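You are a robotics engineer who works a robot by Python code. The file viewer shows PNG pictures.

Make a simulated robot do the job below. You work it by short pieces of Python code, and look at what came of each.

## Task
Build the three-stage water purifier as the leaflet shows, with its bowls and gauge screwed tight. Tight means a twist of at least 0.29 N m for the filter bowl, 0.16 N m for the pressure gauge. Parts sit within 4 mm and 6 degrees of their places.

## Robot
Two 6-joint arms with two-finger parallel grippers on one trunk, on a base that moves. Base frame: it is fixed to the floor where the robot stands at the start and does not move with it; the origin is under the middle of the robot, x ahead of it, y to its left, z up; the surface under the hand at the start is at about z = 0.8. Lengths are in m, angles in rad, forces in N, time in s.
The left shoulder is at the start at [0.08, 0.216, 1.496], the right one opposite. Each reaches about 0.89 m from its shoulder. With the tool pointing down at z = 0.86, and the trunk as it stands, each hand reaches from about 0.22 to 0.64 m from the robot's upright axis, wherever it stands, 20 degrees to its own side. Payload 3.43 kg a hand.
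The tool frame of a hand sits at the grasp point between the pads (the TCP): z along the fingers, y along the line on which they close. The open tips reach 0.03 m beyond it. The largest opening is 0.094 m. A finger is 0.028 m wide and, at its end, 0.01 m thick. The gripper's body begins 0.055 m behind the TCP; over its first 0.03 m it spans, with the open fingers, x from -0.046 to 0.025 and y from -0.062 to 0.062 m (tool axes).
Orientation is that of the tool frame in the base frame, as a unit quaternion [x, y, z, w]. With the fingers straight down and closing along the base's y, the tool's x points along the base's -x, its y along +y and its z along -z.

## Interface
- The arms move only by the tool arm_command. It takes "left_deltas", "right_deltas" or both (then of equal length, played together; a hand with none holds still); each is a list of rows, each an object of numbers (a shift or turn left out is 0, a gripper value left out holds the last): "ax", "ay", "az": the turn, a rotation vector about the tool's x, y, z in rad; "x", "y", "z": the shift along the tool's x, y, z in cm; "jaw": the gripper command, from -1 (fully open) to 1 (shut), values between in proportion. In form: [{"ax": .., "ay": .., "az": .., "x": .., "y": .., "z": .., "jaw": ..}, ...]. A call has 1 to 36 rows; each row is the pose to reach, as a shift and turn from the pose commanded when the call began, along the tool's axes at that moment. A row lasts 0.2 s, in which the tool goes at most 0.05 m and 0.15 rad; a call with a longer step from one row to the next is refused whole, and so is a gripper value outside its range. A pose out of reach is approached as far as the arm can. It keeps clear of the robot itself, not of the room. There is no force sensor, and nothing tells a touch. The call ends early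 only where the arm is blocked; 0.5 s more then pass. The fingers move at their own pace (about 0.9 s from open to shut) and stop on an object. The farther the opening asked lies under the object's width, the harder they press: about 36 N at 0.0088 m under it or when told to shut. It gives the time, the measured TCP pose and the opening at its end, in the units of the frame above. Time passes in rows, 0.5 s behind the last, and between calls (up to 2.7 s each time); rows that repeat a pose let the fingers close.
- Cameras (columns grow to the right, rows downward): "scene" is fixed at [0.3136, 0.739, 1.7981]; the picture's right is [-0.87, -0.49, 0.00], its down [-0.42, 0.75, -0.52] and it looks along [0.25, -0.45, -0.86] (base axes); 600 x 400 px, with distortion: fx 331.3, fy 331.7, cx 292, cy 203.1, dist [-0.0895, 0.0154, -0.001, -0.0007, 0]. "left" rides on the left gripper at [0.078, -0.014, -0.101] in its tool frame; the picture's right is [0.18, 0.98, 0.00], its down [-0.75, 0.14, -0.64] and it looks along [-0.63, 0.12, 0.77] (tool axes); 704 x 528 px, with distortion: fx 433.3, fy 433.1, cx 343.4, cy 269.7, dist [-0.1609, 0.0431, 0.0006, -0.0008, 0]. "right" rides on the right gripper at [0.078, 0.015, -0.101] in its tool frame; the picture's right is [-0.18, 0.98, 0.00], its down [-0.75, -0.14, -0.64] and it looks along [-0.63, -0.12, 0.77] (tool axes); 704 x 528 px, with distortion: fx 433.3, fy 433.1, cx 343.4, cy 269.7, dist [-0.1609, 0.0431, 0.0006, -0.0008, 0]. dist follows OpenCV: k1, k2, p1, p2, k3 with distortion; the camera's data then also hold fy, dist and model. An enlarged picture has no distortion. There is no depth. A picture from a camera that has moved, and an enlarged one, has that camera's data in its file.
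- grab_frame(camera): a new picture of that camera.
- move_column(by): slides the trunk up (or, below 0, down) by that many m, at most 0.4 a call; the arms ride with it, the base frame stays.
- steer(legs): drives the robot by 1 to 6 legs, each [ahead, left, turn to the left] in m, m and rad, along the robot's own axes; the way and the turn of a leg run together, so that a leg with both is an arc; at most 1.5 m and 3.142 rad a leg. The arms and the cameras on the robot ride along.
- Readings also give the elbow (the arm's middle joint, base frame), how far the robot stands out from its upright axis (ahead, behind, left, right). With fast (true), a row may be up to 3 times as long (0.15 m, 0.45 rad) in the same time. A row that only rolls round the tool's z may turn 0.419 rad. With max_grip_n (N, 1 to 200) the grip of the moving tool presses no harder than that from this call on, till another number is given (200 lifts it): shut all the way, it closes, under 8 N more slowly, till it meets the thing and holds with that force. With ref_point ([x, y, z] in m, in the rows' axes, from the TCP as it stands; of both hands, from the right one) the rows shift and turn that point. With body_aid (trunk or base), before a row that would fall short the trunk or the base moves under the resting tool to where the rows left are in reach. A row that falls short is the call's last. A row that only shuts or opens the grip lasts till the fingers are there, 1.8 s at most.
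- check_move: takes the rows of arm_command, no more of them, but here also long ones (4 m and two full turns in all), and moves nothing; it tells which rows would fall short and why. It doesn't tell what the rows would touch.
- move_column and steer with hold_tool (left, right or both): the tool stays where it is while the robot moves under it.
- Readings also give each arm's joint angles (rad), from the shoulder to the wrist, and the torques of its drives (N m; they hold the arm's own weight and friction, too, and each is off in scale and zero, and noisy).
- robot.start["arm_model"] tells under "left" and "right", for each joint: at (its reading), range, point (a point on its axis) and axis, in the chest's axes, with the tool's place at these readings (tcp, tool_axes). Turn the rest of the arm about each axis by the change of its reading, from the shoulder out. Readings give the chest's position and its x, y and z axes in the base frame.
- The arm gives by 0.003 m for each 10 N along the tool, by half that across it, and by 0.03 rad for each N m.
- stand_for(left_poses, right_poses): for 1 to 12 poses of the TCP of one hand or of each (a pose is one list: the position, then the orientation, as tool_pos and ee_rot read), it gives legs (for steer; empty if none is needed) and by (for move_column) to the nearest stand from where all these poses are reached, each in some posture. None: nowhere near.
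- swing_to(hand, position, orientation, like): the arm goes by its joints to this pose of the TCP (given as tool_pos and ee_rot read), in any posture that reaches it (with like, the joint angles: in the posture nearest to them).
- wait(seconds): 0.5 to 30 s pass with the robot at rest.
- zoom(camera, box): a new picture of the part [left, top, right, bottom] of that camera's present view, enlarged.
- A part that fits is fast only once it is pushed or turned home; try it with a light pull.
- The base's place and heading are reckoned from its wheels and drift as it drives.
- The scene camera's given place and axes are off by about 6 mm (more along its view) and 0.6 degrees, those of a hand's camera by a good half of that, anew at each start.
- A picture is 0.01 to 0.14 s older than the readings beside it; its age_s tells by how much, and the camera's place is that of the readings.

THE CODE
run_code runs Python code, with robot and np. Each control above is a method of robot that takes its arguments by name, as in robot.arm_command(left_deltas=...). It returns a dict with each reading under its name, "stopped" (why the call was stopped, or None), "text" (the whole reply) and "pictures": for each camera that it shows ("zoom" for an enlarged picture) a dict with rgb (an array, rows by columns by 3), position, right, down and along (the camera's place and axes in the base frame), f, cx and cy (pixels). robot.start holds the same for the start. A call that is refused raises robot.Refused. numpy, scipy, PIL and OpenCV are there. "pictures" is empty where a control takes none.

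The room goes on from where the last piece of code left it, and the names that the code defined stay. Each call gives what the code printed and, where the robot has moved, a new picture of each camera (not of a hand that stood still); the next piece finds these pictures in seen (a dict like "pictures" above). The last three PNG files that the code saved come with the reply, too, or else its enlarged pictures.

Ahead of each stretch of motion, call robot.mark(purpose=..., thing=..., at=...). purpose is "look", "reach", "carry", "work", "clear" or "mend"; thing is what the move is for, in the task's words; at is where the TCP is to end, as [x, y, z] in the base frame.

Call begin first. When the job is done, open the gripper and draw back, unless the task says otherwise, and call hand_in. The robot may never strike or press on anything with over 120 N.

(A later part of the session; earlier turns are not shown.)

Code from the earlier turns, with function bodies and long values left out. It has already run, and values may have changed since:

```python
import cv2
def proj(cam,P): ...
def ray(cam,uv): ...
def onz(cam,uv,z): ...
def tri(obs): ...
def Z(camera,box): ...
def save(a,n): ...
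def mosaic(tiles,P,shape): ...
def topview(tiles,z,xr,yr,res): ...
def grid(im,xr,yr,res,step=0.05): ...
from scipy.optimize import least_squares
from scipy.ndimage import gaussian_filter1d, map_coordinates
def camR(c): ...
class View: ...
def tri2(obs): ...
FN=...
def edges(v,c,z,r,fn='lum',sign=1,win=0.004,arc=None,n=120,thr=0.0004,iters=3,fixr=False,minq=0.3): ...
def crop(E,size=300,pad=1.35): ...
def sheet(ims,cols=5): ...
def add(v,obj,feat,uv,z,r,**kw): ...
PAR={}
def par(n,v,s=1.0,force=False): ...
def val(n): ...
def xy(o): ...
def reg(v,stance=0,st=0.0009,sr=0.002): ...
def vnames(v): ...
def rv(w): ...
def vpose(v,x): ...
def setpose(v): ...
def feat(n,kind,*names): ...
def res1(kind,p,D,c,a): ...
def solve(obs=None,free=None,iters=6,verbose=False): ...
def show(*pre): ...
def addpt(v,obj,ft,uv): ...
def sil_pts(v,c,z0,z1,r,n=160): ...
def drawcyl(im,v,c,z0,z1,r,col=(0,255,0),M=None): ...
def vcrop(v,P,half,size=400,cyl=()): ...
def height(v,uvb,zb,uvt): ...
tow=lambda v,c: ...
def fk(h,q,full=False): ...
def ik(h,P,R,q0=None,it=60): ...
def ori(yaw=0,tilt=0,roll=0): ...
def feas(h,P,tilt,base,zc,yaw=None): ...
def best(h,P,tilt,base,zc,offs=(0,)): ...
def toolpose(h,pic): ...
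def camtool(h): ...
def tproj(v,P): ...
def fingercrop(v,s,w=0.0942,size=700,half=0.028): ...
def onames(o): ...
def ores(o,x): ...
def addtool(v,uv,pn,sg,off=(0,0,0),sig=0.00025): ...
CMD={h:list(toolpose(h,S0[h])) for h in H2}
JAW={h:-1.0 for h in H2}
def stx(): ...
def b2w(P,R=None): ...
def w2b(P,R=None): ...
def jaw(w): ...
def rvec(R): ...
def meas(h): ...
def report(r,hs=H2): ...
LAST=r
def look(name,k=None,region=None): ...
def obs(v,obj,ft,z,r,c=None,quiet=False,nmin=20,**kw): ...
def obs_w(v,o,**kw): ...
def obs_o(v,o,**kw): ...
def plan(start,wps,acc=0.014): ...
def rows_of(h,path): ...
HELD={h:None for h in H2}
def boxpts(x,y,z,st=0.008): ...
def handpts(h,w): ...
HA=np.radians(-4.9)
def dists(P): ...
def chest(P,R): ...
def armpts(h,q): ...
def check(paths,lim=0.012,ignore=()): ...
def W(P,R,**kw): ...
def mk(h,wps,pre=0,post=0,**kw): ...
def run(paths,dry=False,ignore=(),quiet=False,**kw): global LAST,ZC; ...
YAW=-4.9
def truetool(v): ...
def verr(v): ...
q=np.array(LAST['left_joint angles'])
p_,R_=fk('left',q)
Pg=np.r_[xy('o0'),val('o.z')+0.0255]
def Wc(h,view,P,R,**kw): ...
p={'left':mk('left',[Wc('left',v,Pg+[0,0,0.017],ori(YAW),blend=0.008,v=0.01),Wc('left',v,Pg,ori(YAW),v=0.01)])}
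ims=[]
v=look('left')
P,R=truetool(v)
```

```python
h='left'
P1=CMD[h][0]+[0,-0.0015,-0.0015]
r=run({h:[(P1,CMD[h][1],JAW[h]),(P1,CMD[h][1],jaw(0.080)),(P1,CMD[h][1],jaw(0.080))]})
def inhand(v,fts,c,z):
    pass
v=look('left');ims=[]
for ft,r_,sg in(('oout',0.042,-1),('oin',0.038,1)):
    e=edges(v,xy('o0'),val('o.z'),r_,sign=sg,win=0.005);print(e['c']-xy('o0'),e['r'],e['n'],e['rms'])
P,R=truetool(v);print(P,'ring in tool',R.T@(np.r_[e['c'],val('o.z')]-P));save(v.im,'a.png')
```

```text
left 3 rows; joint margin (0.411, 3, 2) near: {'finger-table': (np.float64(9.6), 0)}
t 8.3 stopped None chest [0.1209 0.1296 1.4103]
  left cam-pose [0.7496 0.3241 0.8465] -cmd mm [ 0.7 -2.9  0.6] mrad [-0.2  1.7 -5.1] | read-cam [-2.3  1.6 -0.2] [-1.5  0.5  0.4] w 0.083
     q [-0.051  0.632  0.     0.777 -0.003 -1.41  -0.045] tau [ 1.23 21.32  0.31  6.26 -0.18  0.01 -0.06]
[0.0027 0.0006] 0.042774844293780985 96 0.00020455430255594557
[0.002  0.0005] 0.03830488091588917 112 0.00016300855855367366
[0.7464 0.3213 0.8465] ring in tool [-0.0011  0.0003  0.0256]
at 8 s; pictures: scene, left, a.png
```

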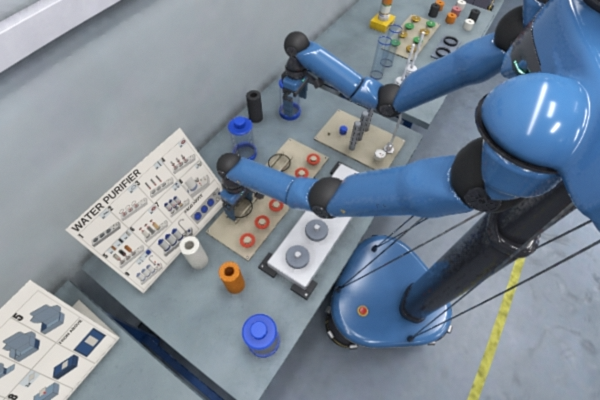

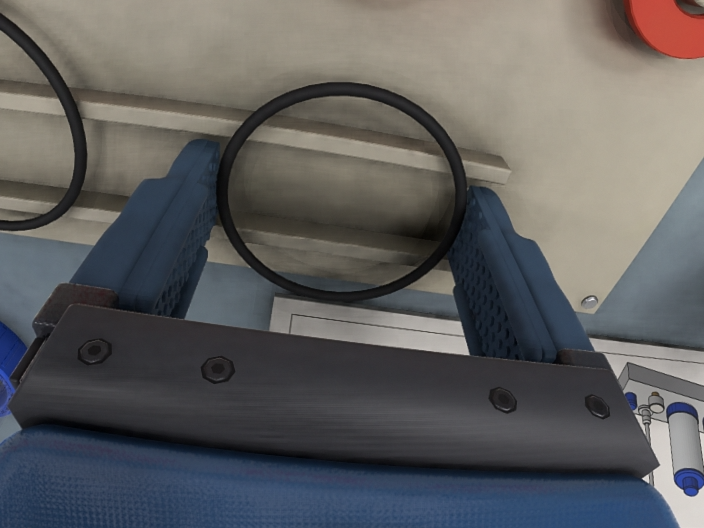

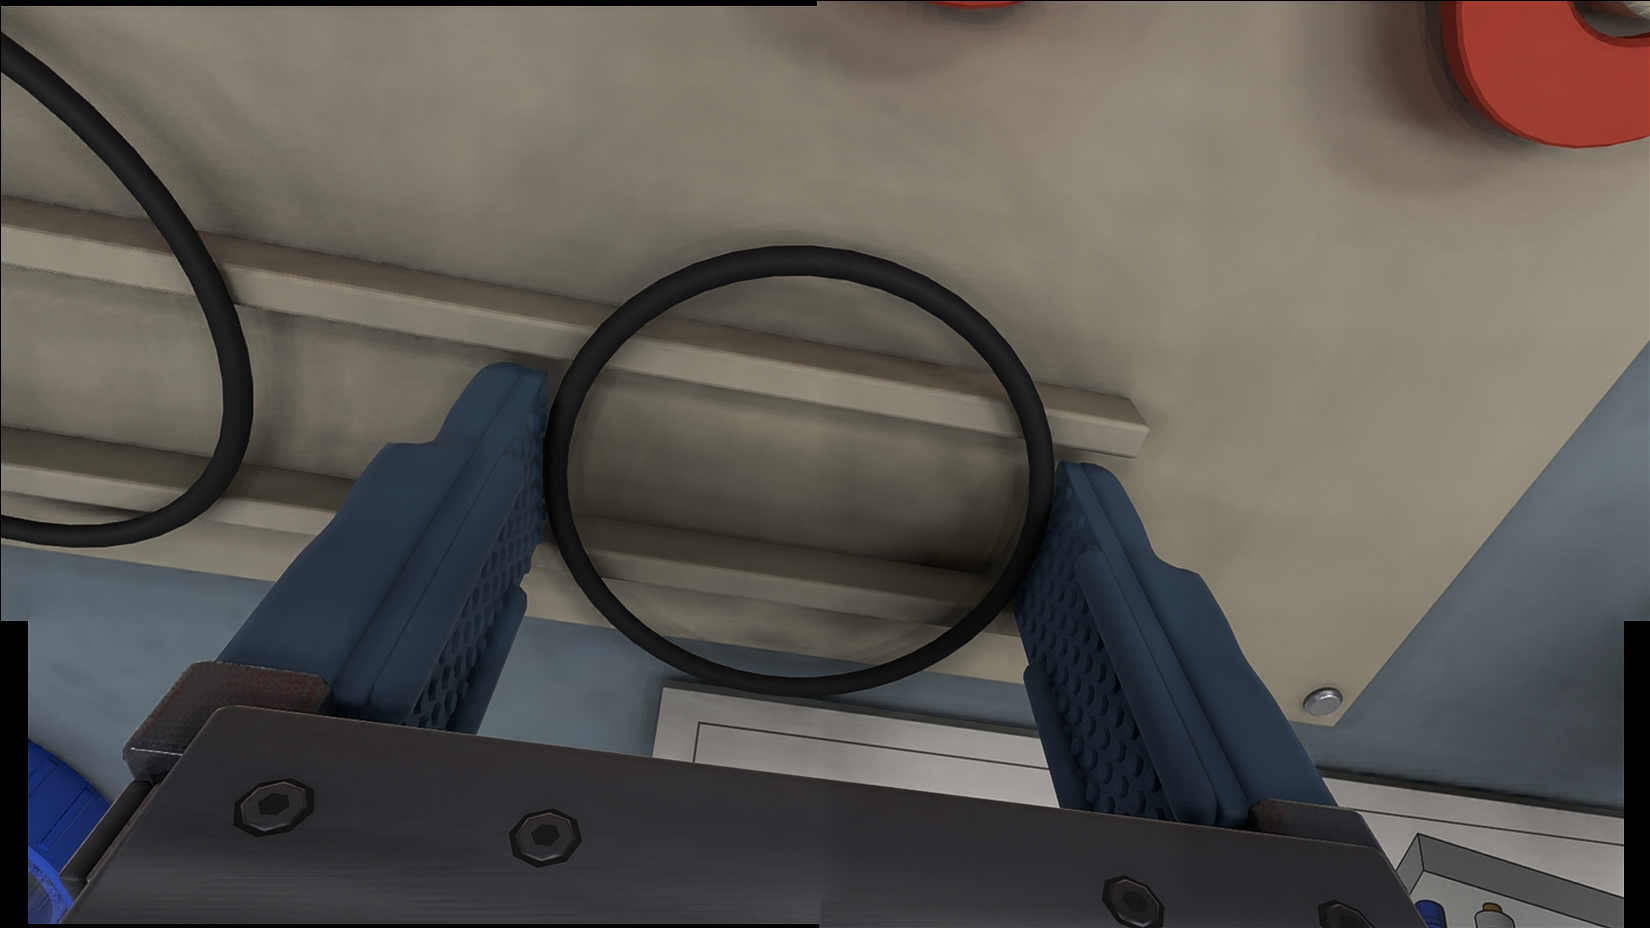

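```python
def fitpose(v,items,P0,tilt=True,prior=None):
    """items: (kind, params relative to the part's origin, uv). Part axis near world z. returns origin, axis"""
    D=[v.dirs(uv)@v.R.T for _,_,uv in items]
    def f(x):
        Rp=rv([x[3],x[4],0]);p=Rp.T@(v.p-x[:3])
        r=[res1(k,p,d@Rp,np.zeros(2),a)/0.0002*min(1,np.sqrt(30/len(d))) for (k,a,_),d in zip(items,D)]
        return np.concatenate(r+[x[3:]/(0.1 if tilt is True else (tilt or 1e-5))]+([prior(x)] if prior else []))
    s=least_squares(f,np.r_[P0,0,0],loss='soft_l1',x_scale=0.001);sd=np.sqrt(np.diag(np.linalg.inv(s.jac.T@s.jac)))
    return s.x[:3],rv([s.x[3],s.x[4],0])[:,2],sd
def ring_in_hand(v,Pt=(0,0,0.0245)):
    P,R=truetool(v);C=P+R@np.array(Pt);it=[]
    for r_,sg in((0.042,-1),(0.038,1)):
        e=edges(v,C,C[2],r_,sign=sg,win=0.004,thr=0.0007,minq=0.15);ims.append(crop(e,400));it.append(('tor',(0,val('o.R'),val('o.r')),e['uv']))
    C,n,sd=fitpose(v,it,C);print('ring',C,'axis',n,'in tool',R.T@(C-P),'sd',sd*1e3);return C,n,R.T@(C-P)
ims=[];C,n,Ct=ring_in_hand(v)
def cylpts(r,z0,z1,T=np.eye(3),o=np.zeros(3)):
    th=np.linspace(0,6.283,24,endpoint=False);return np.vstack([np.c_[r*np.cos(th),r*np.sin(th),np.full(24,z)] for z in np.linspace(z0,z1,max(2,int(abs(z1-z0)/0.01)+1))])@T.T+o
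HELD[h]=dict(w=0.083,pts=cylpts(0.042,-0.002,0.002,o=Ct))
def at(C,Ct,R): return np.asarray(C)-R@Ct
Rg=ori(YAW);Pp=at(np.r_[xy('b0'),0.873],Ct,Rg);Pn=truetool(v)[0]
p={h:mk(h,[W(Pn+[0,0,0.065],Rg,blend=0.04),W(Pp+[0,0.001,0.018],Rg,blend=0.03),W(Pp+[0,0.001,0],Rg,v=0.012)])}
robot.mark(purpose='carry',thing='first O-ring',at=w2b(Pp-[0,0,0.034]).tolist())
r=run(p);v=look(h);C,n,Ct=ring_in_hand(v,Ct);save(v.im,'a.png');save(sheet(ims,4),'b.png')
```

```text
ring [0.7466 0.3213 0.8227] axis [-0.001  -0.0171  0.9999] in tool [-0.0003 -0.      0.0238] sd [0.0731 0.054  0.1533 3.3284 3.4324]
  left 12 rows; joint margin (0.09, 5, 8) near: {}
t 11.2 stopped None chest [0.121  0.1296 1.4103]
  left cam-pose [0.49   0.3934 0.8944] -cmd mm [ 0.6 -1.3 -2.4] mrad [ 1.8 -0.9 -1.8] | read-cam [-2.4  1.4 -0.5] [ 0.  -3.2 -0.6] w 0.083
     q [ 0.15  -0.161  0.     2.014 -0.002 -1.85  -0.25 ] tau [ 1.03  6.05  0.07  5.65 -0.05  0.   -0.07]
ring [0.4873 0.391  0.8705] axis [-0.0052 -0.0153  0.9999] in tool [-0.0004 -0.      0.0238] sd [0.0746 0.0541 0.1557 3.3135 3.4254]
at 11 s; pictures: scene, left, a.png, b.png
```

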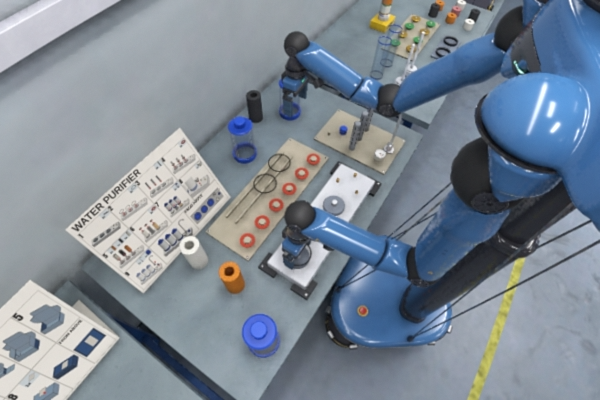

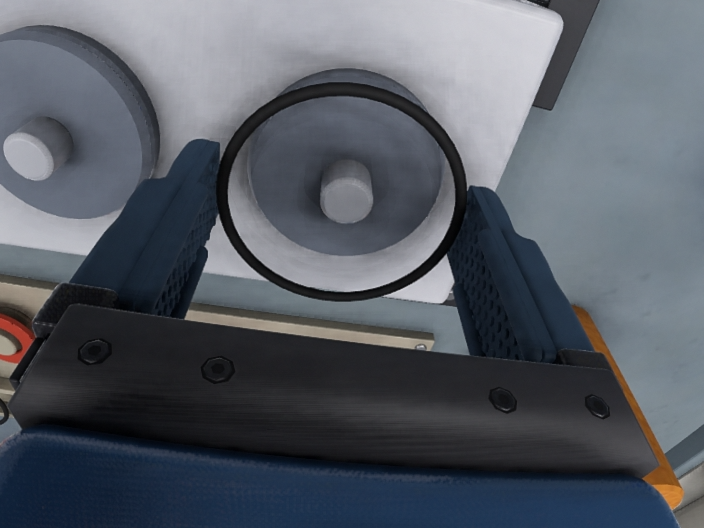

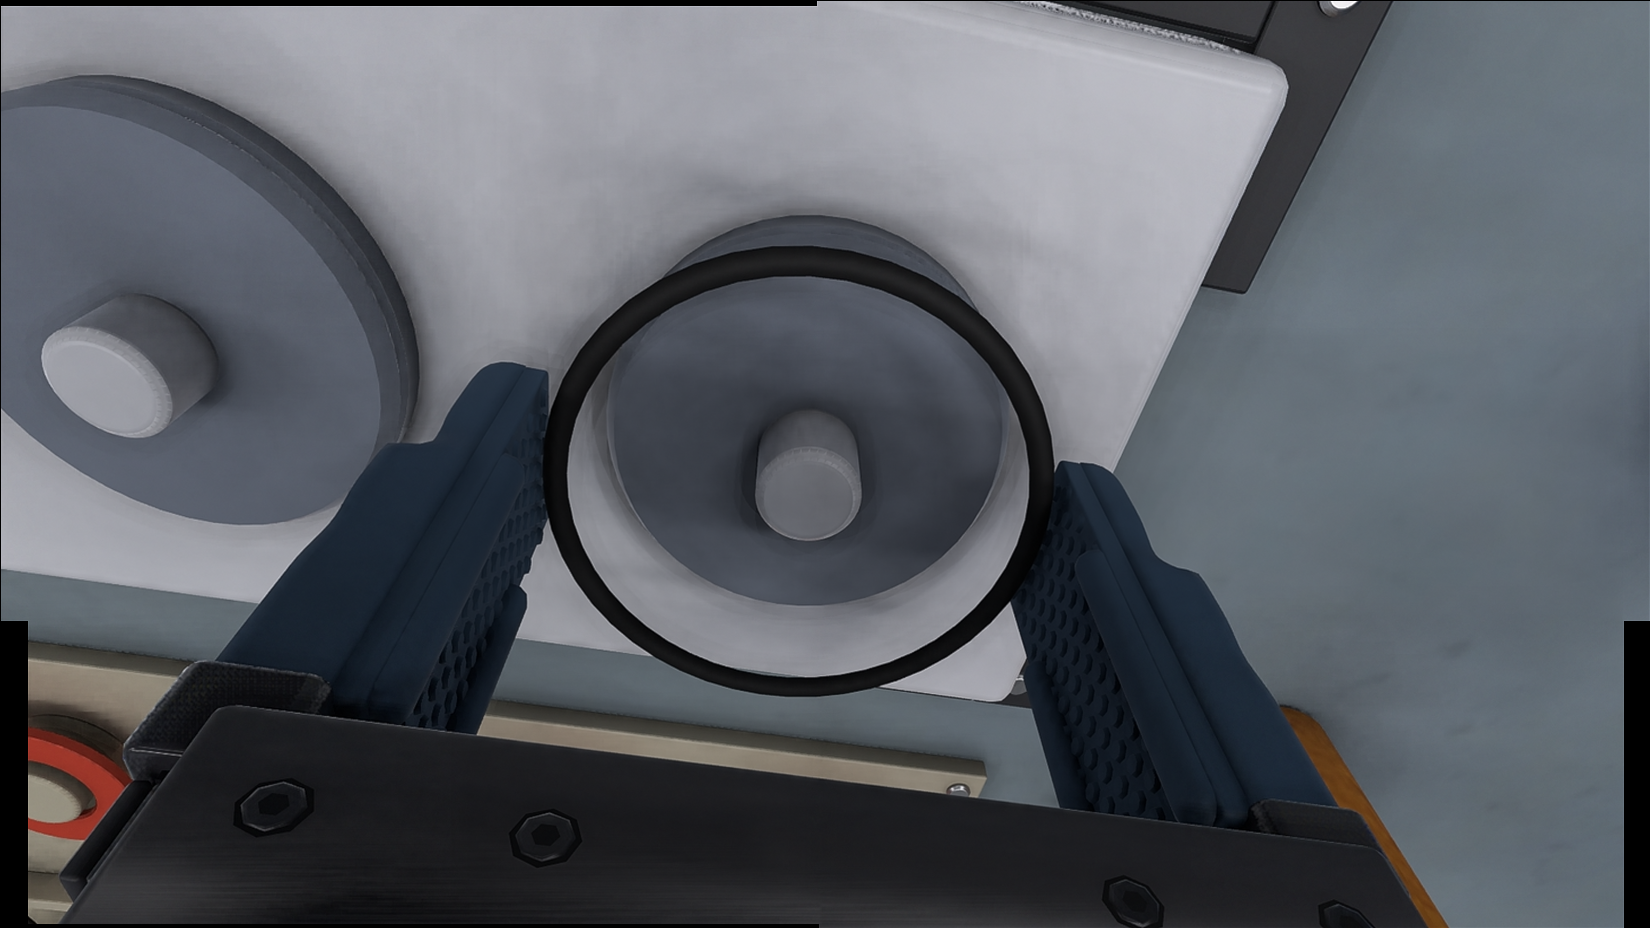

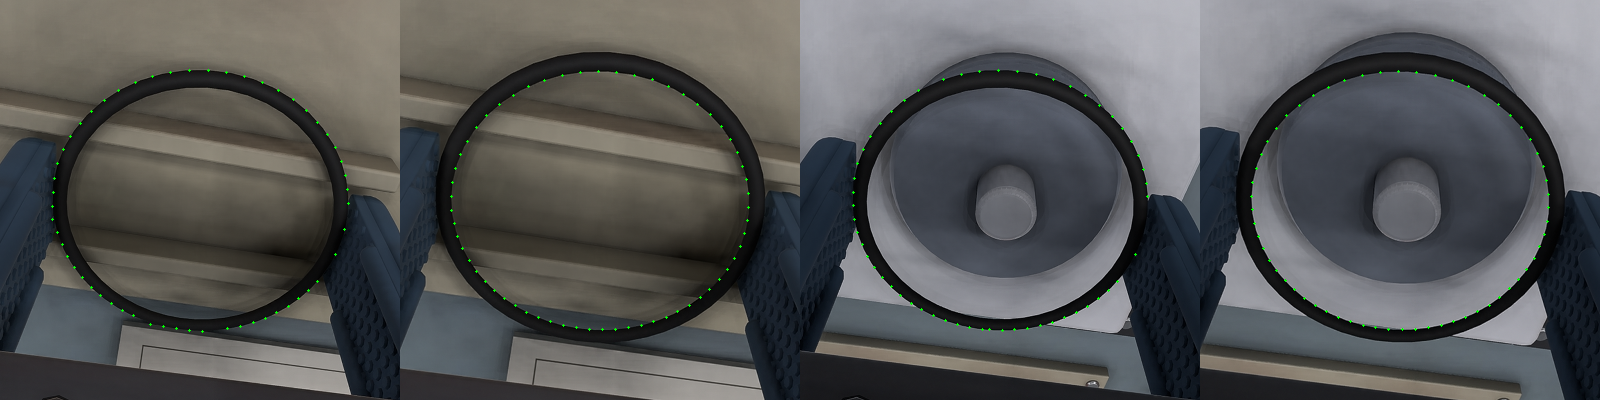

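```python
par('boss.rt',0.0352,0.002);PAR['boss.z']=[0.848,0.848,0.01];feat('bosstop','circ','boss.z','boss.rt')
par('stub.zb',0.848,0.01);feat('stubbot','circ','boss.z','stub.r')
def obs_b(v,o,stub=True,foot=True,**kw):
    t=tow(v,xy(o))
    obs(v,o,'bosstop',val('boss.z'),val('boss.rt'),sign=-1,arc=(t+180,55),win=0.003,**kw)
    if foot:obs(v,o,'bossbot',val('h.z'),val('boss.r'),sign=-1,arc=(t,70),win=0.003,**kw)
    if stub:obs(v,o,'stubtop',val('stub.z'),val('stub.r'),sign=1,arc=(t+180,75),win=0.003,**kw)
ims=[];obs_b(v,'b0');obs_b(v,'b1')
t=tow(v,xy('b1'));obs(v,'b1','bosstop',0.848,0.0352,sign=1,arc=(t,50),win=0.003)
save(sheet(ims,7),'a.png')
solve();verr(v);show('b0','b1','b2','boss','h.z','stub','tab','st1')
```

```text
left b0 bosstop d mm [2.  1.7] r 0.0361 n 120 rms 0.03
  left b0 bossbot d mm [2.6 1.8] r 0.0386 n 87 rms 0.06
  left b0 stubtop d mm [3.  1.8] r 0.0094 n 120 rms 0.01
  left b1 bosstop d mm [ 1.8 -1. ] r 0.0362 n 68 rms 0.03
  left b1 bossbot d mm [ 2.2 -1.5] r 0.0383 n 108 rms 0.04
  left b1 stubtop d mm [ 2.7 -2.3] r 0.0094 n 120 rms 0.02
  left b1 bosstop d mm [ 2.  -1.1] r 0.0361 n 120 rms 0.03
solved 141 rms mm 0.088 bad [('v2', 'sFL', 'tool', 0.43)]
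  view err mm/mrad [-0.5  0.2 -0.7  0.4  0.  -0.1]
boss.z=0.8512(1.3)  boss.r=0.0371(0.1)  h.z=0.8376(1.3)  stub.z=0.8659(1.3)  stub.r=0.0089(0.1)  b0.x=0.4860(1.0)  b0.y=0.3930(1.0)  b1.x=0.4766(0.9)  b1.y=0.2833(0.9)  b2.x=0.4671(0.9)  b2.y=0.1735(1.0)  st1.0=-0.0036(0.9)  st1.1=-0.0024(0.9)  st1.2=-0.0019(1.7)  tab.z=0.8004(1.0)  boss.rt=0.0349(0.1)  stub.zb=0.8480(0.0)
at 11 s; pictures: a.png
```

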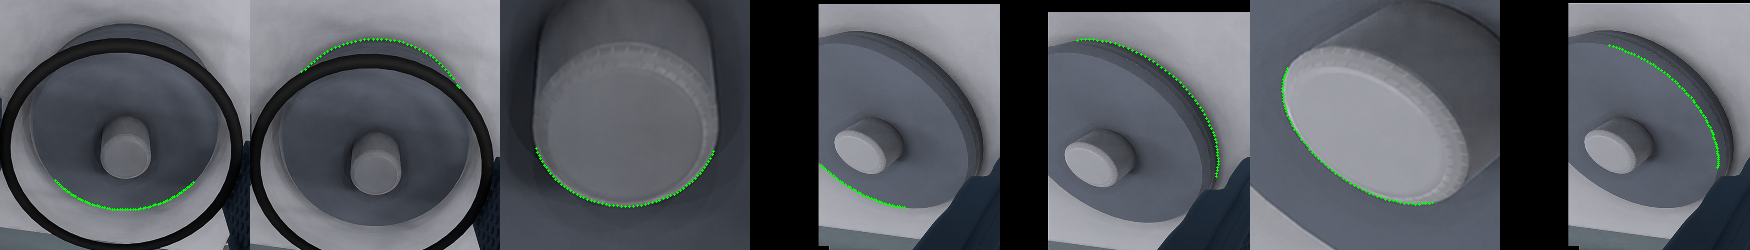

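```python
Pp=at(np.r_[xy('b0'),val('h.z')+0.0065],Ct,Rg)
p={h:mk(h,[Wc(h,v,Pp+[0,0,0.016],Rg,blend=0.005,v=0.007),Wc(h,v,Pp,Rg,v=0.006)])}
r=run(p);v=look(h);ims=[];obs_b(v,'b0',foot=False);obs_b(v,'b1');solve();verr(v);C,n,Ct=ring_in_hand(v,Ct);print('off',(C-np.r_[xy('b0'),val('h.z')+0.0019])*1e3,'tips',truetool(v)[0][2]-0.03-val('h.z'));save(v.im,'a.png')
```

```text
left 5 rows; joint margin (0.164, 5, 0) near: {'finger-b0': (np.float64(1.3), 4), 'held-b0': (np.float64(1.6), 4), 'finger-housing': (np.float64(4.8), 4), 'held-housing': (np.float64(9.1), 4)}
t 12.4 stopped None chest [0.1208 0.1297 1.4103]
  left cam-pose [0.4867 0.3958 0.8711] -cmd mm [-2.1 -0.6  0.1] mrad [ 4.4 -5.8 -4.7] | read-cam [-0.8 -0.5 -0.8] [-0.4  0.9  0.4] w 0.083
     q [ 0.154 -0.175  0.     1.951 -0.003 -1.772 -0.253] tau [ 0.76  5.47  0.42  5.45  0.14 -0.52 -0.14]
  left b0 bosstop d mm [0.  1.1] r 0.0353 n 100 rms 0.03
  left b0 stubtop d mm [-0.1  1.2] r 0.0091 n 120 rms 0.01
  left b1 bosstop d mm [-0.4 -0.4] r 0.0357 n 40 rms 0.03
  left b1 bossbot d mm [-0.4  0.1] r 0.0374 n 85 rms 0.03
  left b1 stubtop d mm [-0.3 -0.5] r 0.0093 n 30 rms 0.03
solved 147 rms mm 0.086 bad [('v2', 'sFL', 'tool', 0.43)]
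  view err mm/mrad [ 0.8 -0.8 -0.7  1.1  0.5  0.2]
ring [0.4848 0.3929 0.8444] axis [-0.0178  0.0083  0.9998] in tool [-0.0004 -0.      0.0261] sd [0.0874 0.0559 0.214  6.7082 4.45  ]
off [-1.0311 -0.6095  4.2318] tips 0.00218771702178866
at 12 s; pictures: scene, left, a.png
```

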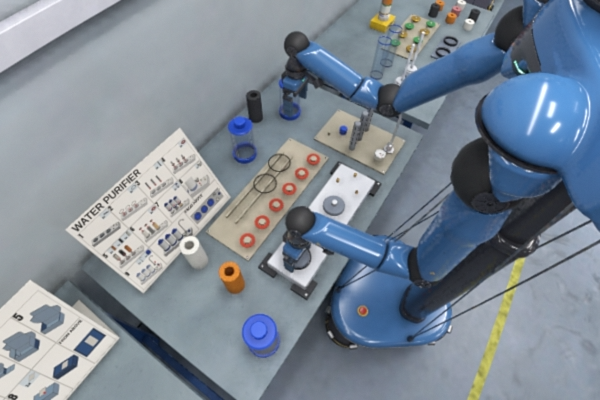

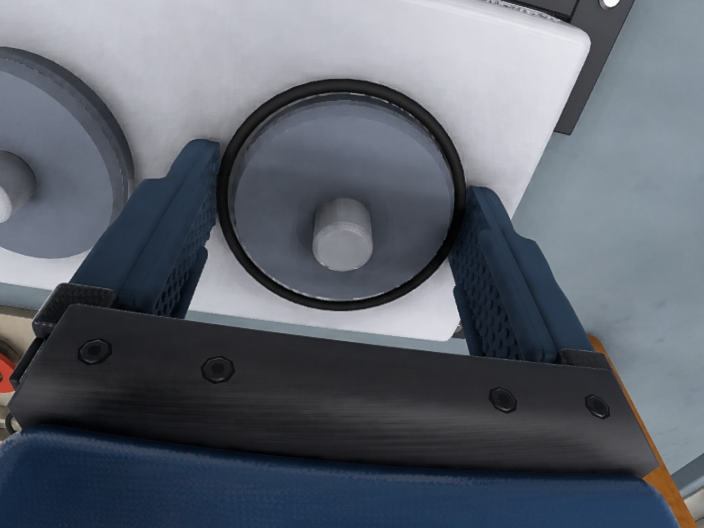

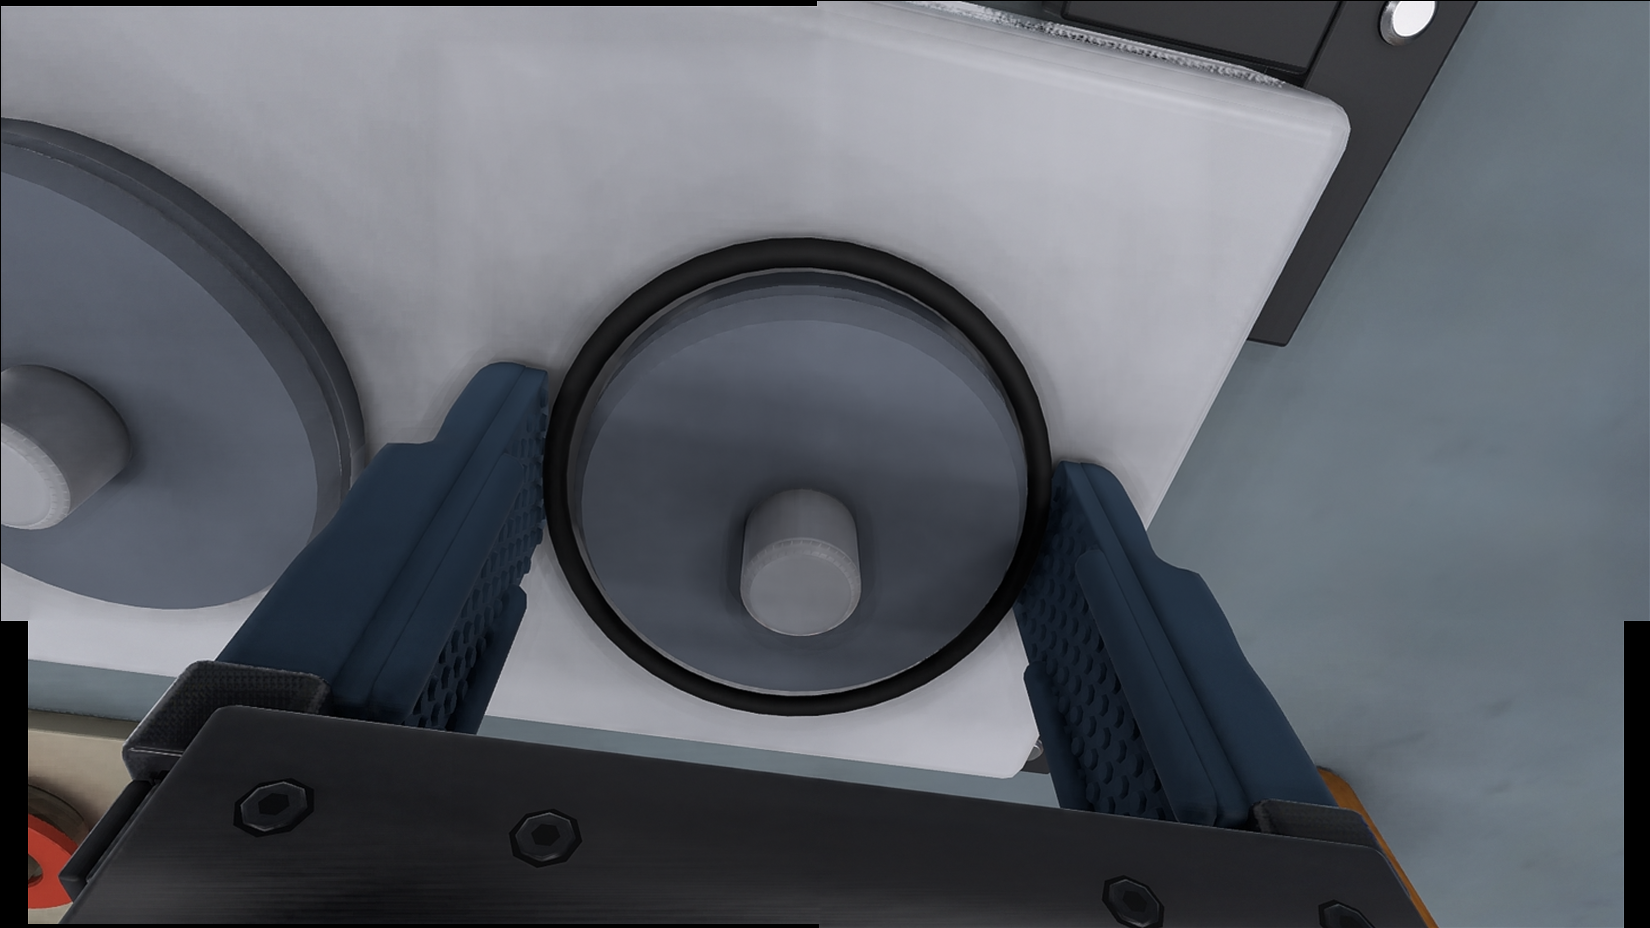

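```python
def edges3(v,C,n,r,fn='lum',sign=1,win=0.004,N=120,minq=0.2,arc=None):
    n=np.asarray(n,float);a=np.cross([0,1,0],n);a/=np.linalg.norm(a);b=np.cross(n,a)
    th=np.linspace(0,2*np.pi,N,endpoint=False) if arc is None else np.radians(arc[0]+np.linspace(-arc[1],arc[1],N));e=np.outer(np.cos(th),a)+np.outer(np.sin(th),b)
    px=np.linalg.norm(C-v.p)/v.f;ds=np.arange(-win-4*px,win+4*px,px/3);uv=v.proj(C+e[:,None]*(r+ds)[None,:,None]);col=v.samp(uv)
    g=-gaussian_filter1d((FN[fn] if isinstance(fn,str) else fn)(col),3,axis=1,order=1);g=g*sign if sign else abs(g);g[:,abs(ds)>win]=0
    i=g.argmax(1);gm=g[np.arange(N),i];ok=(gm>minq*np.percentile(gm,75))&(abs(ds[i])<win-px)&(col.sum(-1)>0).all(1)
    return uv[np.arange(N),i][ok]
def draw(v,uvs,size=500,pad=1.3):
    uv=np.vstack(uvs);m=(uv.max(0)+uv.min(0))/2;hh=(uv.max(0)-uv.min(0)).max()/2*pad;s=size/(2*hh)
    M=np.array([[s,0,-(m[0]-hh)*s],[0,s,-(m[1]-hh)*s]]);im=cv2.warpAffine(v.im,M,(size,size),flags=cv2.INTER_CUBIC)
    for p in uv: cv2.circle(im,tuple(np.round((p-m+hh)*s).astype(int).tolist()),1,(0,255,0),-1)
    return im
dark=lambda c:np.log(c.mean(-1)+10)
def ringfit(v,C,quiet=False):
    n=np.array([0,0,1.]);C=np.array(C,float)
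    for win in(0.006,0.003,0.0015):
        it=[('tor',(0,val('o.R'),val('o.r')),edges3(v,C,n,val('o.R')-sg*0.002,dark,sg,win)) for sg in(-1,1)]
        if win>0.005: # first pass on the outer edge only, as a plain circle
            it=[('circ',(0,val('o.R')+0.0022),it[0][2])]
        C,n,sd=fitpose(v,it,C)
    ims.append(draw(v,[i[2] for i in it],400));return C,n
def ring_in_hand(v,Pt=(0,0,0.0245)):
    P,R=truetool(v);C,n=ringfit(v,P+R@np.array(Pt));print('ring',C,'axis',n,'in tool',R.T@(C-P));return C,n,R.T@(C-P)
ims=[];C,n,Ct=ring_in_hand(v);print('off',(C-np.r_[xy('b0'),val('h.z')+0.0019])*1e3);save(sheet(ims),'a.png')
```

```text
ring [0.4851 0.393  0.8463] axis [-0.1457 -0.0094  0.9893] in tool [-0.0007  0.0001  0.0242]
off [-0.7305 -0.546   6.1201]
at 12 s; pictures: a.png
```

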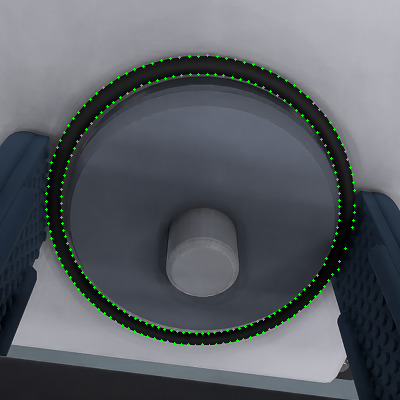

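```python
def nudge(h,d,n=2,j=None,**kw):
    d=np.array(d,float);P0,Q0=CMD[h]
    return run({h:[(P0+d*(i+1)/n,Q0,JAW[h] if j is None else j) for i in range(n)]},**kw)
r=nudge(h,[0.0012,0.0005,-0.002])
v=look(h);ims=[];obs_b(v,'b0',foot=False,quiet=True);obs_b(v,'b1',quiet=True);solve();verr(v);ims=[];C,n,Ct=ring_in_hand(v,Ct);print('off',(C-np.r_[xy('b0'),val('h.z')+0.0019])*1e3,'tips',truetool(v)[0][2]-0.03-val('h.z'));save(sheet(ims),'a.png')
```

```text
left 2 rows; joint margin (0.232, 5, 0) near: {'finger-b0': (np.float64(0.7), 1), 'finger-housing': (np.float64(2.8), 1), 'held-b0': (np.float64(1.2), 1), 'held-housing': (np.float64(7.1), 1)}
t 13.0 stopped None chest [0.1194 0.1301 1.4106]
  left cam-pose [0.4879 0.3956 0.8698] -cmd mm [-2.1 -1.4  0.8] mrad [ 2.5 -2.1 -5.3] | read-cam [-1.8 -0.1  0.1] [-0.4 -0.7  1. ] w 0.083
     q [ 0.159 -0.171  0.     1.944  0.    -1.773 -0.257] tau [ 0.87  6.02 -0.24  4.23 -0.4   0.23 -0.01]
solved 153 rms mm 0.085 bad [('v2', 'sFL', 'tool', 0.43)]
  view err mm/mrad [-0.2 -0.3  0.2  0.   0.2  1.1]
ring [0.4853 0.393  0.8459] axis [-0.1342 -0.0089  0.9909] in tool [-0.0007  0.0001  0.0241]
off [-0.611  -0.4747  5.8796] tips 0.0018670324466421029
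at 13 s; pictures: scene, a.png
```

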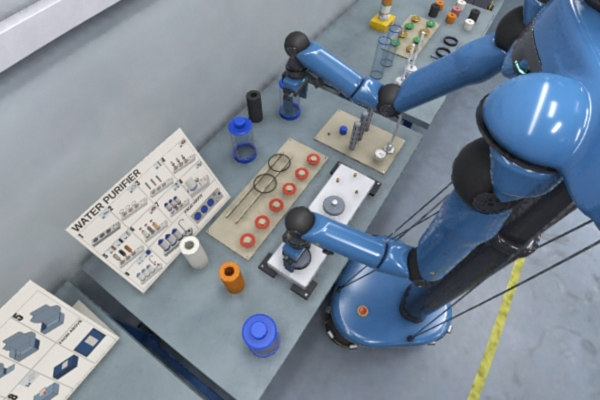

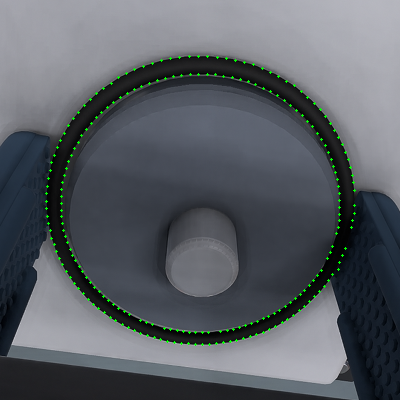

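```python
robot.mark(purpose='clear',thing='first O-ring',at=(CMD[h][0]+[0,0,0.04]).tolist())
r=run({h:[(CMD[h][0],CMD[h][1],-1.0)]});HELD[h]=None
v=look(h);ims=[];obs_b(v,'b0',foot=False,quiet=True);obs_b(v,'b1',quiet=True);solve();verr(v);ims=[];C,n=ringfit(v,np.r_[xy('b0'),0.841]);print(C,n,'off',(C-np.r_[xy('b0'),val('h.z')+0.0019])*1e3,'tips',truetool(v)[0][2]-0.03-val('h.z'));save(sheet(ims),'a.png')
```

```text
left 1 rows; joint margin (0.235, 5, 0) near: {'finger-b0': (np.float64(6.4), 0), 'finger-housing': (np.float64(2.8), 0), 'held-b0': (np.float64(1.2), 0), 'held-housing': (np.float64(7.1), 0)}
t 13.8 stopped None chest [0.1197 0.1303 1.4105]
  left cam-pose [0.4882 0.3957 0.8704] -cmd mm [-1.8 -1.2  1.5] mrad [ 2.8 -2.6 -5.2] | read-cam [-0.9 -1.3  0.1] [-0.7 -0.2 -1.1] w 0.0939
     q [ 0.155 -0.168  0.     1.943  0.    -1.775 -0.255] tau [ 0.94  5.55 -0.27  4.86  0.13  0.34  0.02]
solved 159 rms mm 0.083 bad [('v2', 'sFL', 'tool', 0.42)]
  view err mm/mrad [ 0.5 -0.6 -0.3 -0.6  0.9  0.8]
[0.4864 0.3928 0.8411] [-0.0429 -0.0158  0.999 ] off [ 0.5768 -0.7919  0.9131] tips 0.0018231315239410906
at 14 s; pictures: scene, left, a.png
```

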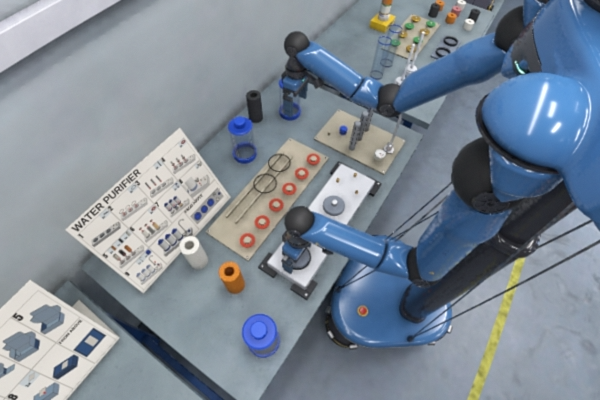

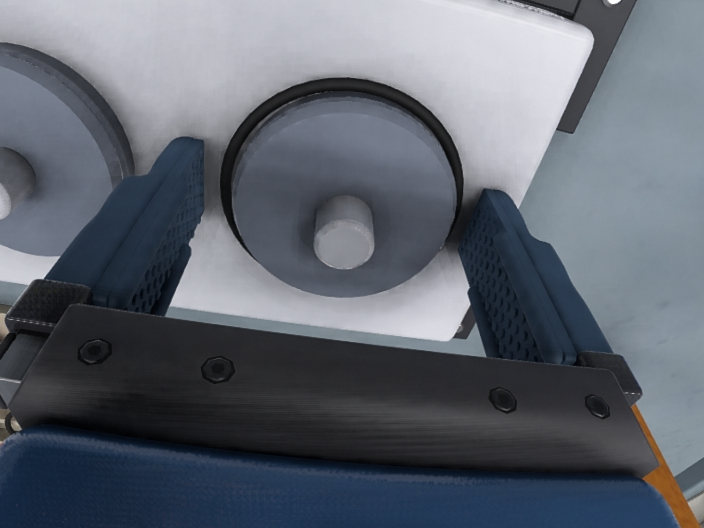

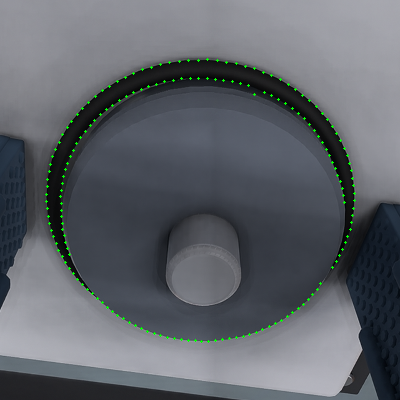

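```python
def err(v,gain=0.0):
    h=v.name;P,R=w2b(*truetool(v));e=P-CMD[h][0];w=rvec(R@CMD[h][1].T)
    print('  true-cmd mm',np.round(e*1e3,1),'mrad',np.round(w*1e3,1))
    if gain:CMD[h]=[CMD[h][0]+gain*e,rv(gain*w)@CMD[h][1]]
CMD[h]=[CMD[h][0]+[-0.0003,-0.0018,0],rv([0,0,-0.004])@CMD[h][1]]
ex=np.array([np.cos(HA),np.sin(HA),0]);ey=np.array([-np.sin(HA),np.cos(HA),0]);ez=np.array([0,0,1.])
def cur(h): return b2w(*CMD[h])
Pg=np.r_[xy('o1'),val('o.z')+0.0262]+0.009*ex
p={h:mk(h,[W(cur(h)[0]+0.012*ez,Rg,v=0.012),W(cur(h)[0]+0.06*ez,Rg,blend=0.025),W(Pg+0.065*ez,Rg,blend=0.03),W(Pg+0.03*ez,Rg),W(Pg+0.016*ez,Rg,v=0.006)])}
robot.mark(purpose='reach',thing='second O-ring',at=w2b(Pg).tolist())
r=run(p);v=look(h);ims=[];obs_o(v,'o1');obs_o(v,'o2');solve();verr(v);err(v)
P,R=truetool(v);print('ring in tool',R.T@(np.r_[xy('o1'),val('o.z')]-P))
```

```text
left 16 rows; joint margin (0.05, 5, 3) near: {'finger-b0': (np.float64(8.2), 0), 'finger-housing': (np.float64(11.3), 0)}
t 17.4 stopped None chest [0.1207 0.1295 1.4105]
  left cam-pose [0.7375 0.1991 0.8628] -cmd mm [1.4 0.3 0.3] mrad [-1.1  0.5  6.7] | read-cam [-1.3  0.6  0. ] [ 1.2  1.5 -2.8] w 0.0942
     q [-0.279  0.642  0.     0.808  0.    -1.452  0.188] tau [ 0.5  20.98  0.58  6.16 -0.16  0.   -0.1 ]
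  left o1 oout d mm [1.2 0. ] r 0.0421 n 114 rms 0.08
  left o1 oin d mm [ 0.7 -0. ] r 0.0379 n 116 rms 0.08
  left o2 oout d mm [ 1.4 -0.3] r 0.0425 n 51 rms 0.12
  left o2 oin d mm [ 0.8 -0.1] r 0.0376 n 58 rms 0.13
solved 165 rms mm 0.082 bad [('v2', 'sFL', 'tool', 0.42)]
  view err mm/mrad [-0.7  0.  -0.1  0.4  0.3 -1. ]
  true-cmd mm [0.7 0.3 0.2] mrad [-0.7  0.8  5.7]
ring in tool [ 0.0095 -0.0002  0.0424]
at 17 s; pictures: scene, left, 248_zoom.png, 249_zoom.png, 250_zoom.png
```

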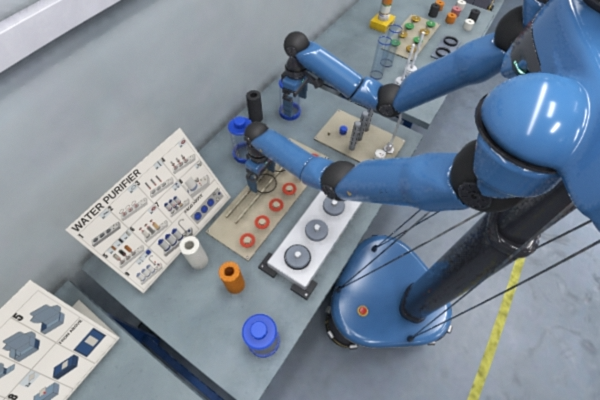

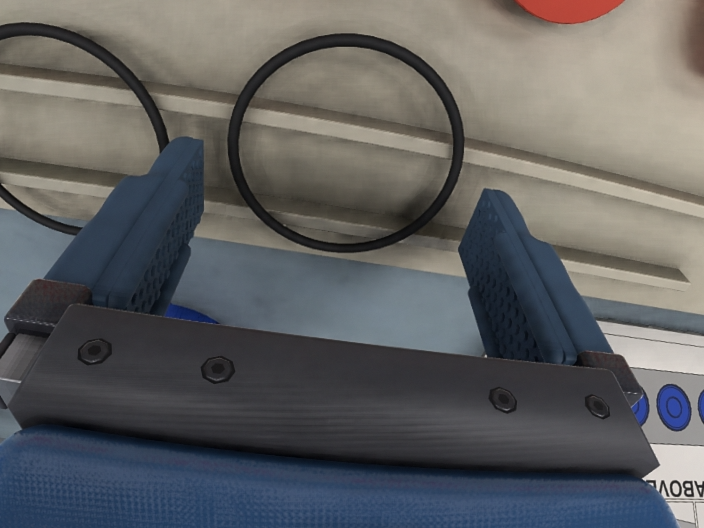

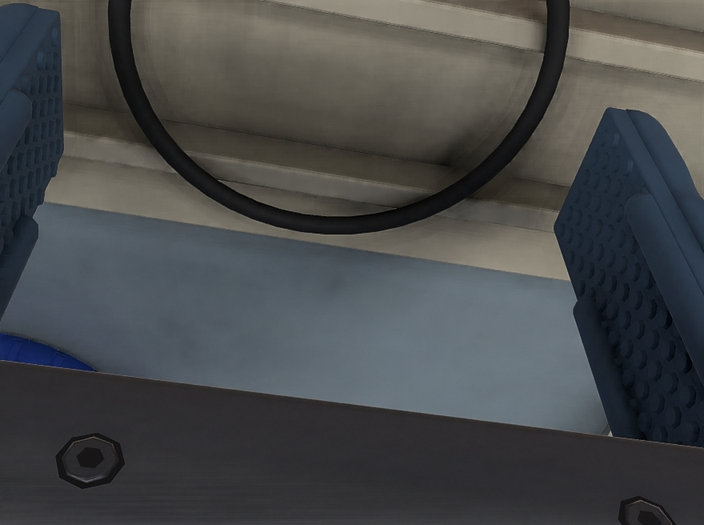

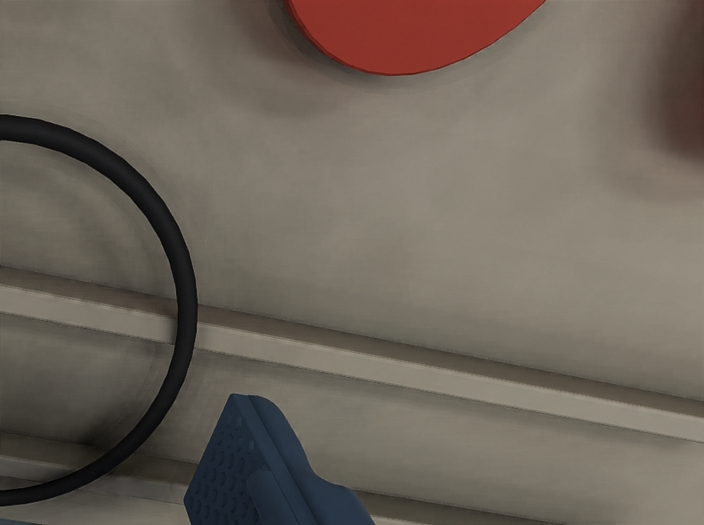

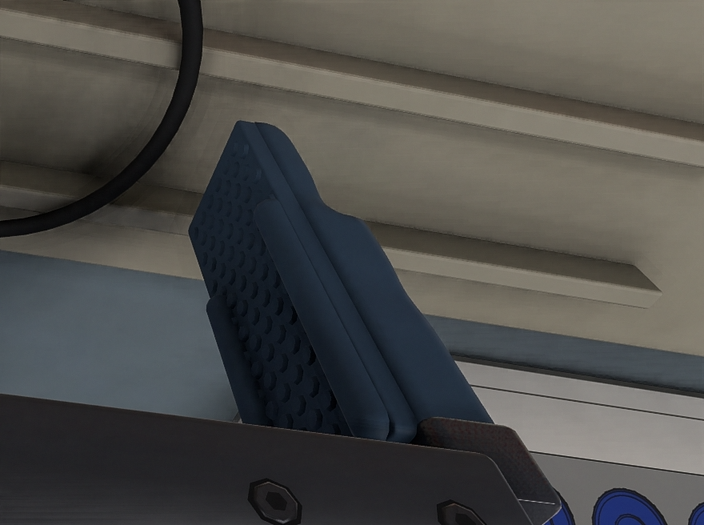

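```python
def blank(): save(np.zeros((8,8,3)),'a.png')
def grip(h,p,w,n=1): return p+[(p[-1][0],p[-1][1],jaw(w))]*n
Pg=np.r_[xy('o1'),val('o.z')+0.0262]+0.0085*ex
p={h:grip(h,mk(h,[Wc(h,v,Pg,Rg,v=0.007)]),0.079)}
r=run(p);v=look(h);ims=[];obs_o(v,'o2');solve();err(v);ims=[];C,n,Ct=ring_in_hand(v,(0.0085,0,0.025));save(sheet(ims),'a.png')
```

```text
left 4 rows; joint margin (0.362, 3, 2) near: {'finger-table': (np.float64(10.2), 2)}
t 19.4 stopped None chest [0.1207 0.1294 1.4105]
  left cam-pose [0.7358 0.1998 0.8461] -cmd mm [ 0.8  1.2 -0.2] mrad [0.  2.2 2.1] | read-cam [-1.9 -0.3  1.5] [ 1.4  2.5 -0.7] w 0.0833
     q [-0.279  0.661  0.     0.726  0.    -1.388  0.18 ] tau [ 1.18 21.5   0.4   5.91 -0.08 -0.2  -0.14]
  left o2 oout d mm [-0.3  1.3] r 0.0421 n 48 rms 0.14
  left o2 oin d mm [-0.8  1.8] r 0.0371 n 55 rms 0.17
solved 171 rms mm 0.081 bad [('v2', 'sFL', 'tool', 0.43)]
  true-cmd mm [0.8 0.5 0.7] mrad [-0.7  1.7  1.9]
ring [0.7234 0.1972 0.821 ] axis [ 0.0009 -0.0043  1.    ] in tool [0.0089 0.0001 0.0259]
at 19 s; pictures: scene, left, a.png
```

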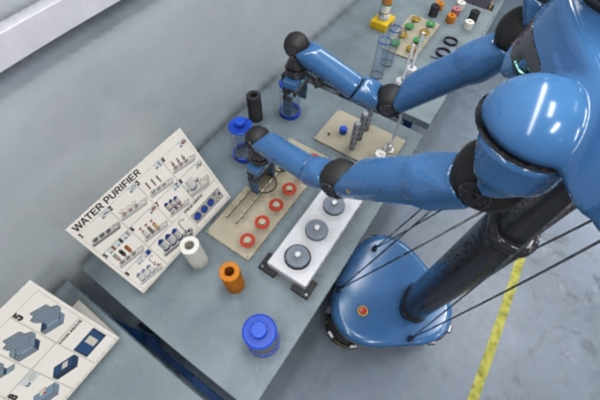

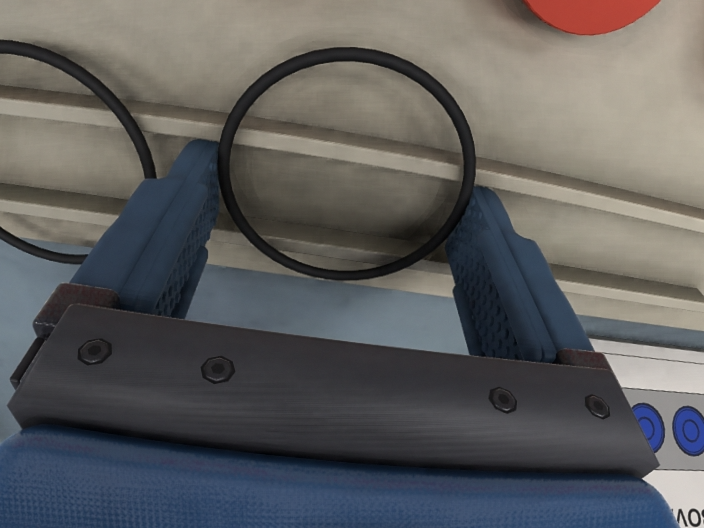

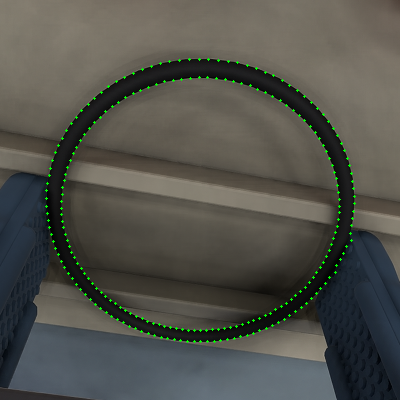

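```python
HELD[h]=dict(w=0.083,pts=cylpts(0.042,-0.002,0.002,o=Ct));CT={h:Ct}
def carry(h,Pend,R,up,over,slow=0.018,vs=0.006,R1=None,mid=(),j=None,first=0.012,pre=0):
    P0,Q0=cur(h);kw={} if j is None else dict(jaw=j)
    w=[W(P0+first*ez,Q0,v=0.014),W(np.r_[P0[:2],up],Q0 if R1 is None else R1,blend=0.03)]+list(mid)+[W(np.r_[Pend[:2],over],R,blend=0.03,**kw),W(Pend+slow*ez,R),W(Pend,R,v=vs)]
    return mk(h,w,pre=pre)
Pp=at(np.r_[xy('b1'),0.8575],Ct,Rg);Pg2=np.r_[xy('o2'),val('o.z')+0.0262]
p={'left':carry('left',Pp,Rg,0.915,0.925),'right':mk('right',[W(Pg2+0.085*ez,Rg,blend=0.04),W(Pg2+0.032*ez,Rg),W(Pg2+0.016*ez,Rg,v=0.006)],pre=5)}
robot.mark(purpose='carry',thing='second O-ring',at=w2b(Pp-0.015*ez).tolist())
check(p);print(len(p['left']),len(p['right']))
r=run(p,quiet=True);report(r)
v=look('left');ims=[];obs_b(v,'b1',foot=False);obs_b(v,'b2');vr=look('right');obs_o(vr,'o2');obs_w(vr,'w4');solve();verr(v);err(v);verr(vr);err(vr)
C,n,Ct=ring_in_hand(v,Ct);print('off',(C[:2]-xy('b1'))*1e3);P,R=truetool(vr);print('ring in right tool',R.T@(np.r_[xy('o2'),val('o.z')]-P));save(sheet(ims,5),'a.png')
```

```text
left 15 rows; joint margin (0.061, 5, 8) near: {'finger-b1': (np.float64(5.5), 14), 'held-b1': (np.float64(7.6), 14)}
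  right 16 rows; joint margin (0.021, 5, 0) near: {}
15 16
t 23.0 stopped None chest [0.1204 0.1295 1.4105]
  left cam-pose [0.4887 0.2857 0.8818] -cmd mm [ 0.2  0.1 -1.6] mrad [-2.2 -3.2  5.6] | read-cam [-1.7 -0.5 -0.4] [ 2.1 -0.8  0. ] w 0.0833
     q [-0.22  -0.161  0.     1.977  0.002 -1.812  0.129] tau [ 0.59  6.41 -0.24  6.11 -0.09 -0.11  0.03]
  right cam-pose [0.7265 0.0933 0.8619] -cmd mm [-3.2 -1.5 -0.4] mrad [-0.3  0.1  1.8] | read-cam [ 2.5 -0.8  0.3] [ 0.2 -2.1  1.7] w 0.0941
     q [-0.312  0.63   0.     0.831 -0.002 -1.459  0.407] tau [ 0.11 22.53 -0.99  8.14  0.13  0.09 -0.08]
  left b1 bosstop d mm [-0.3  0.6] r 0.0348 n 120 rms 0.03
  left b1 stubtop d mm [-0.3  0.6] r 0.0089 n 120 rms 0.01
  left b2 bosstop d mm [-0.5  1.6] r 0.0350 n 42 rms 0.03
  left b2 bossbot d mm [-0.1  1.3] r 0.0369 n 98 rms 0.05
  left b2 stubtop d mm [-0.2  1.6] r 0.0089 n 46 rms 0.02
  right o2 oout d mm [-3.1  0.9] r 0.0421 n 118 rms 0.08
  right o2 oin d mm [-3.7  1.1] r 0.0378 n 116 rms 0.09
  right w4 wout none
solved 183 rms mm 0.079 bad [('v2', 'sFL', 'tool', 0.39)]
  view err mm/mrad [-0.4 -0.5  0.7 -0.1 -0.1  0. ]
  true-cmd mm [-0.2 -0.4 -0.9] mrad [-2.4 -3.3  5.6]
  view err mm/mrad [ 2.5 -0.7  0.1 -0.3 -1.5  0. ]
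  true-cmd mm [-0.5 -2.2 -0.2] mrad [-0.6 -1.5  1.9]
ring [0.4765 0.2831 0.8566] axis [-0.0041 -0.001   1.    ] in tool [0.0088 0.0001 0.026 ]
off [-0.001  -0.6603]
ring in right tool [0.0003 0.0024 0.0419]
at 23 s; pictures: scene, right, left, a.png
```

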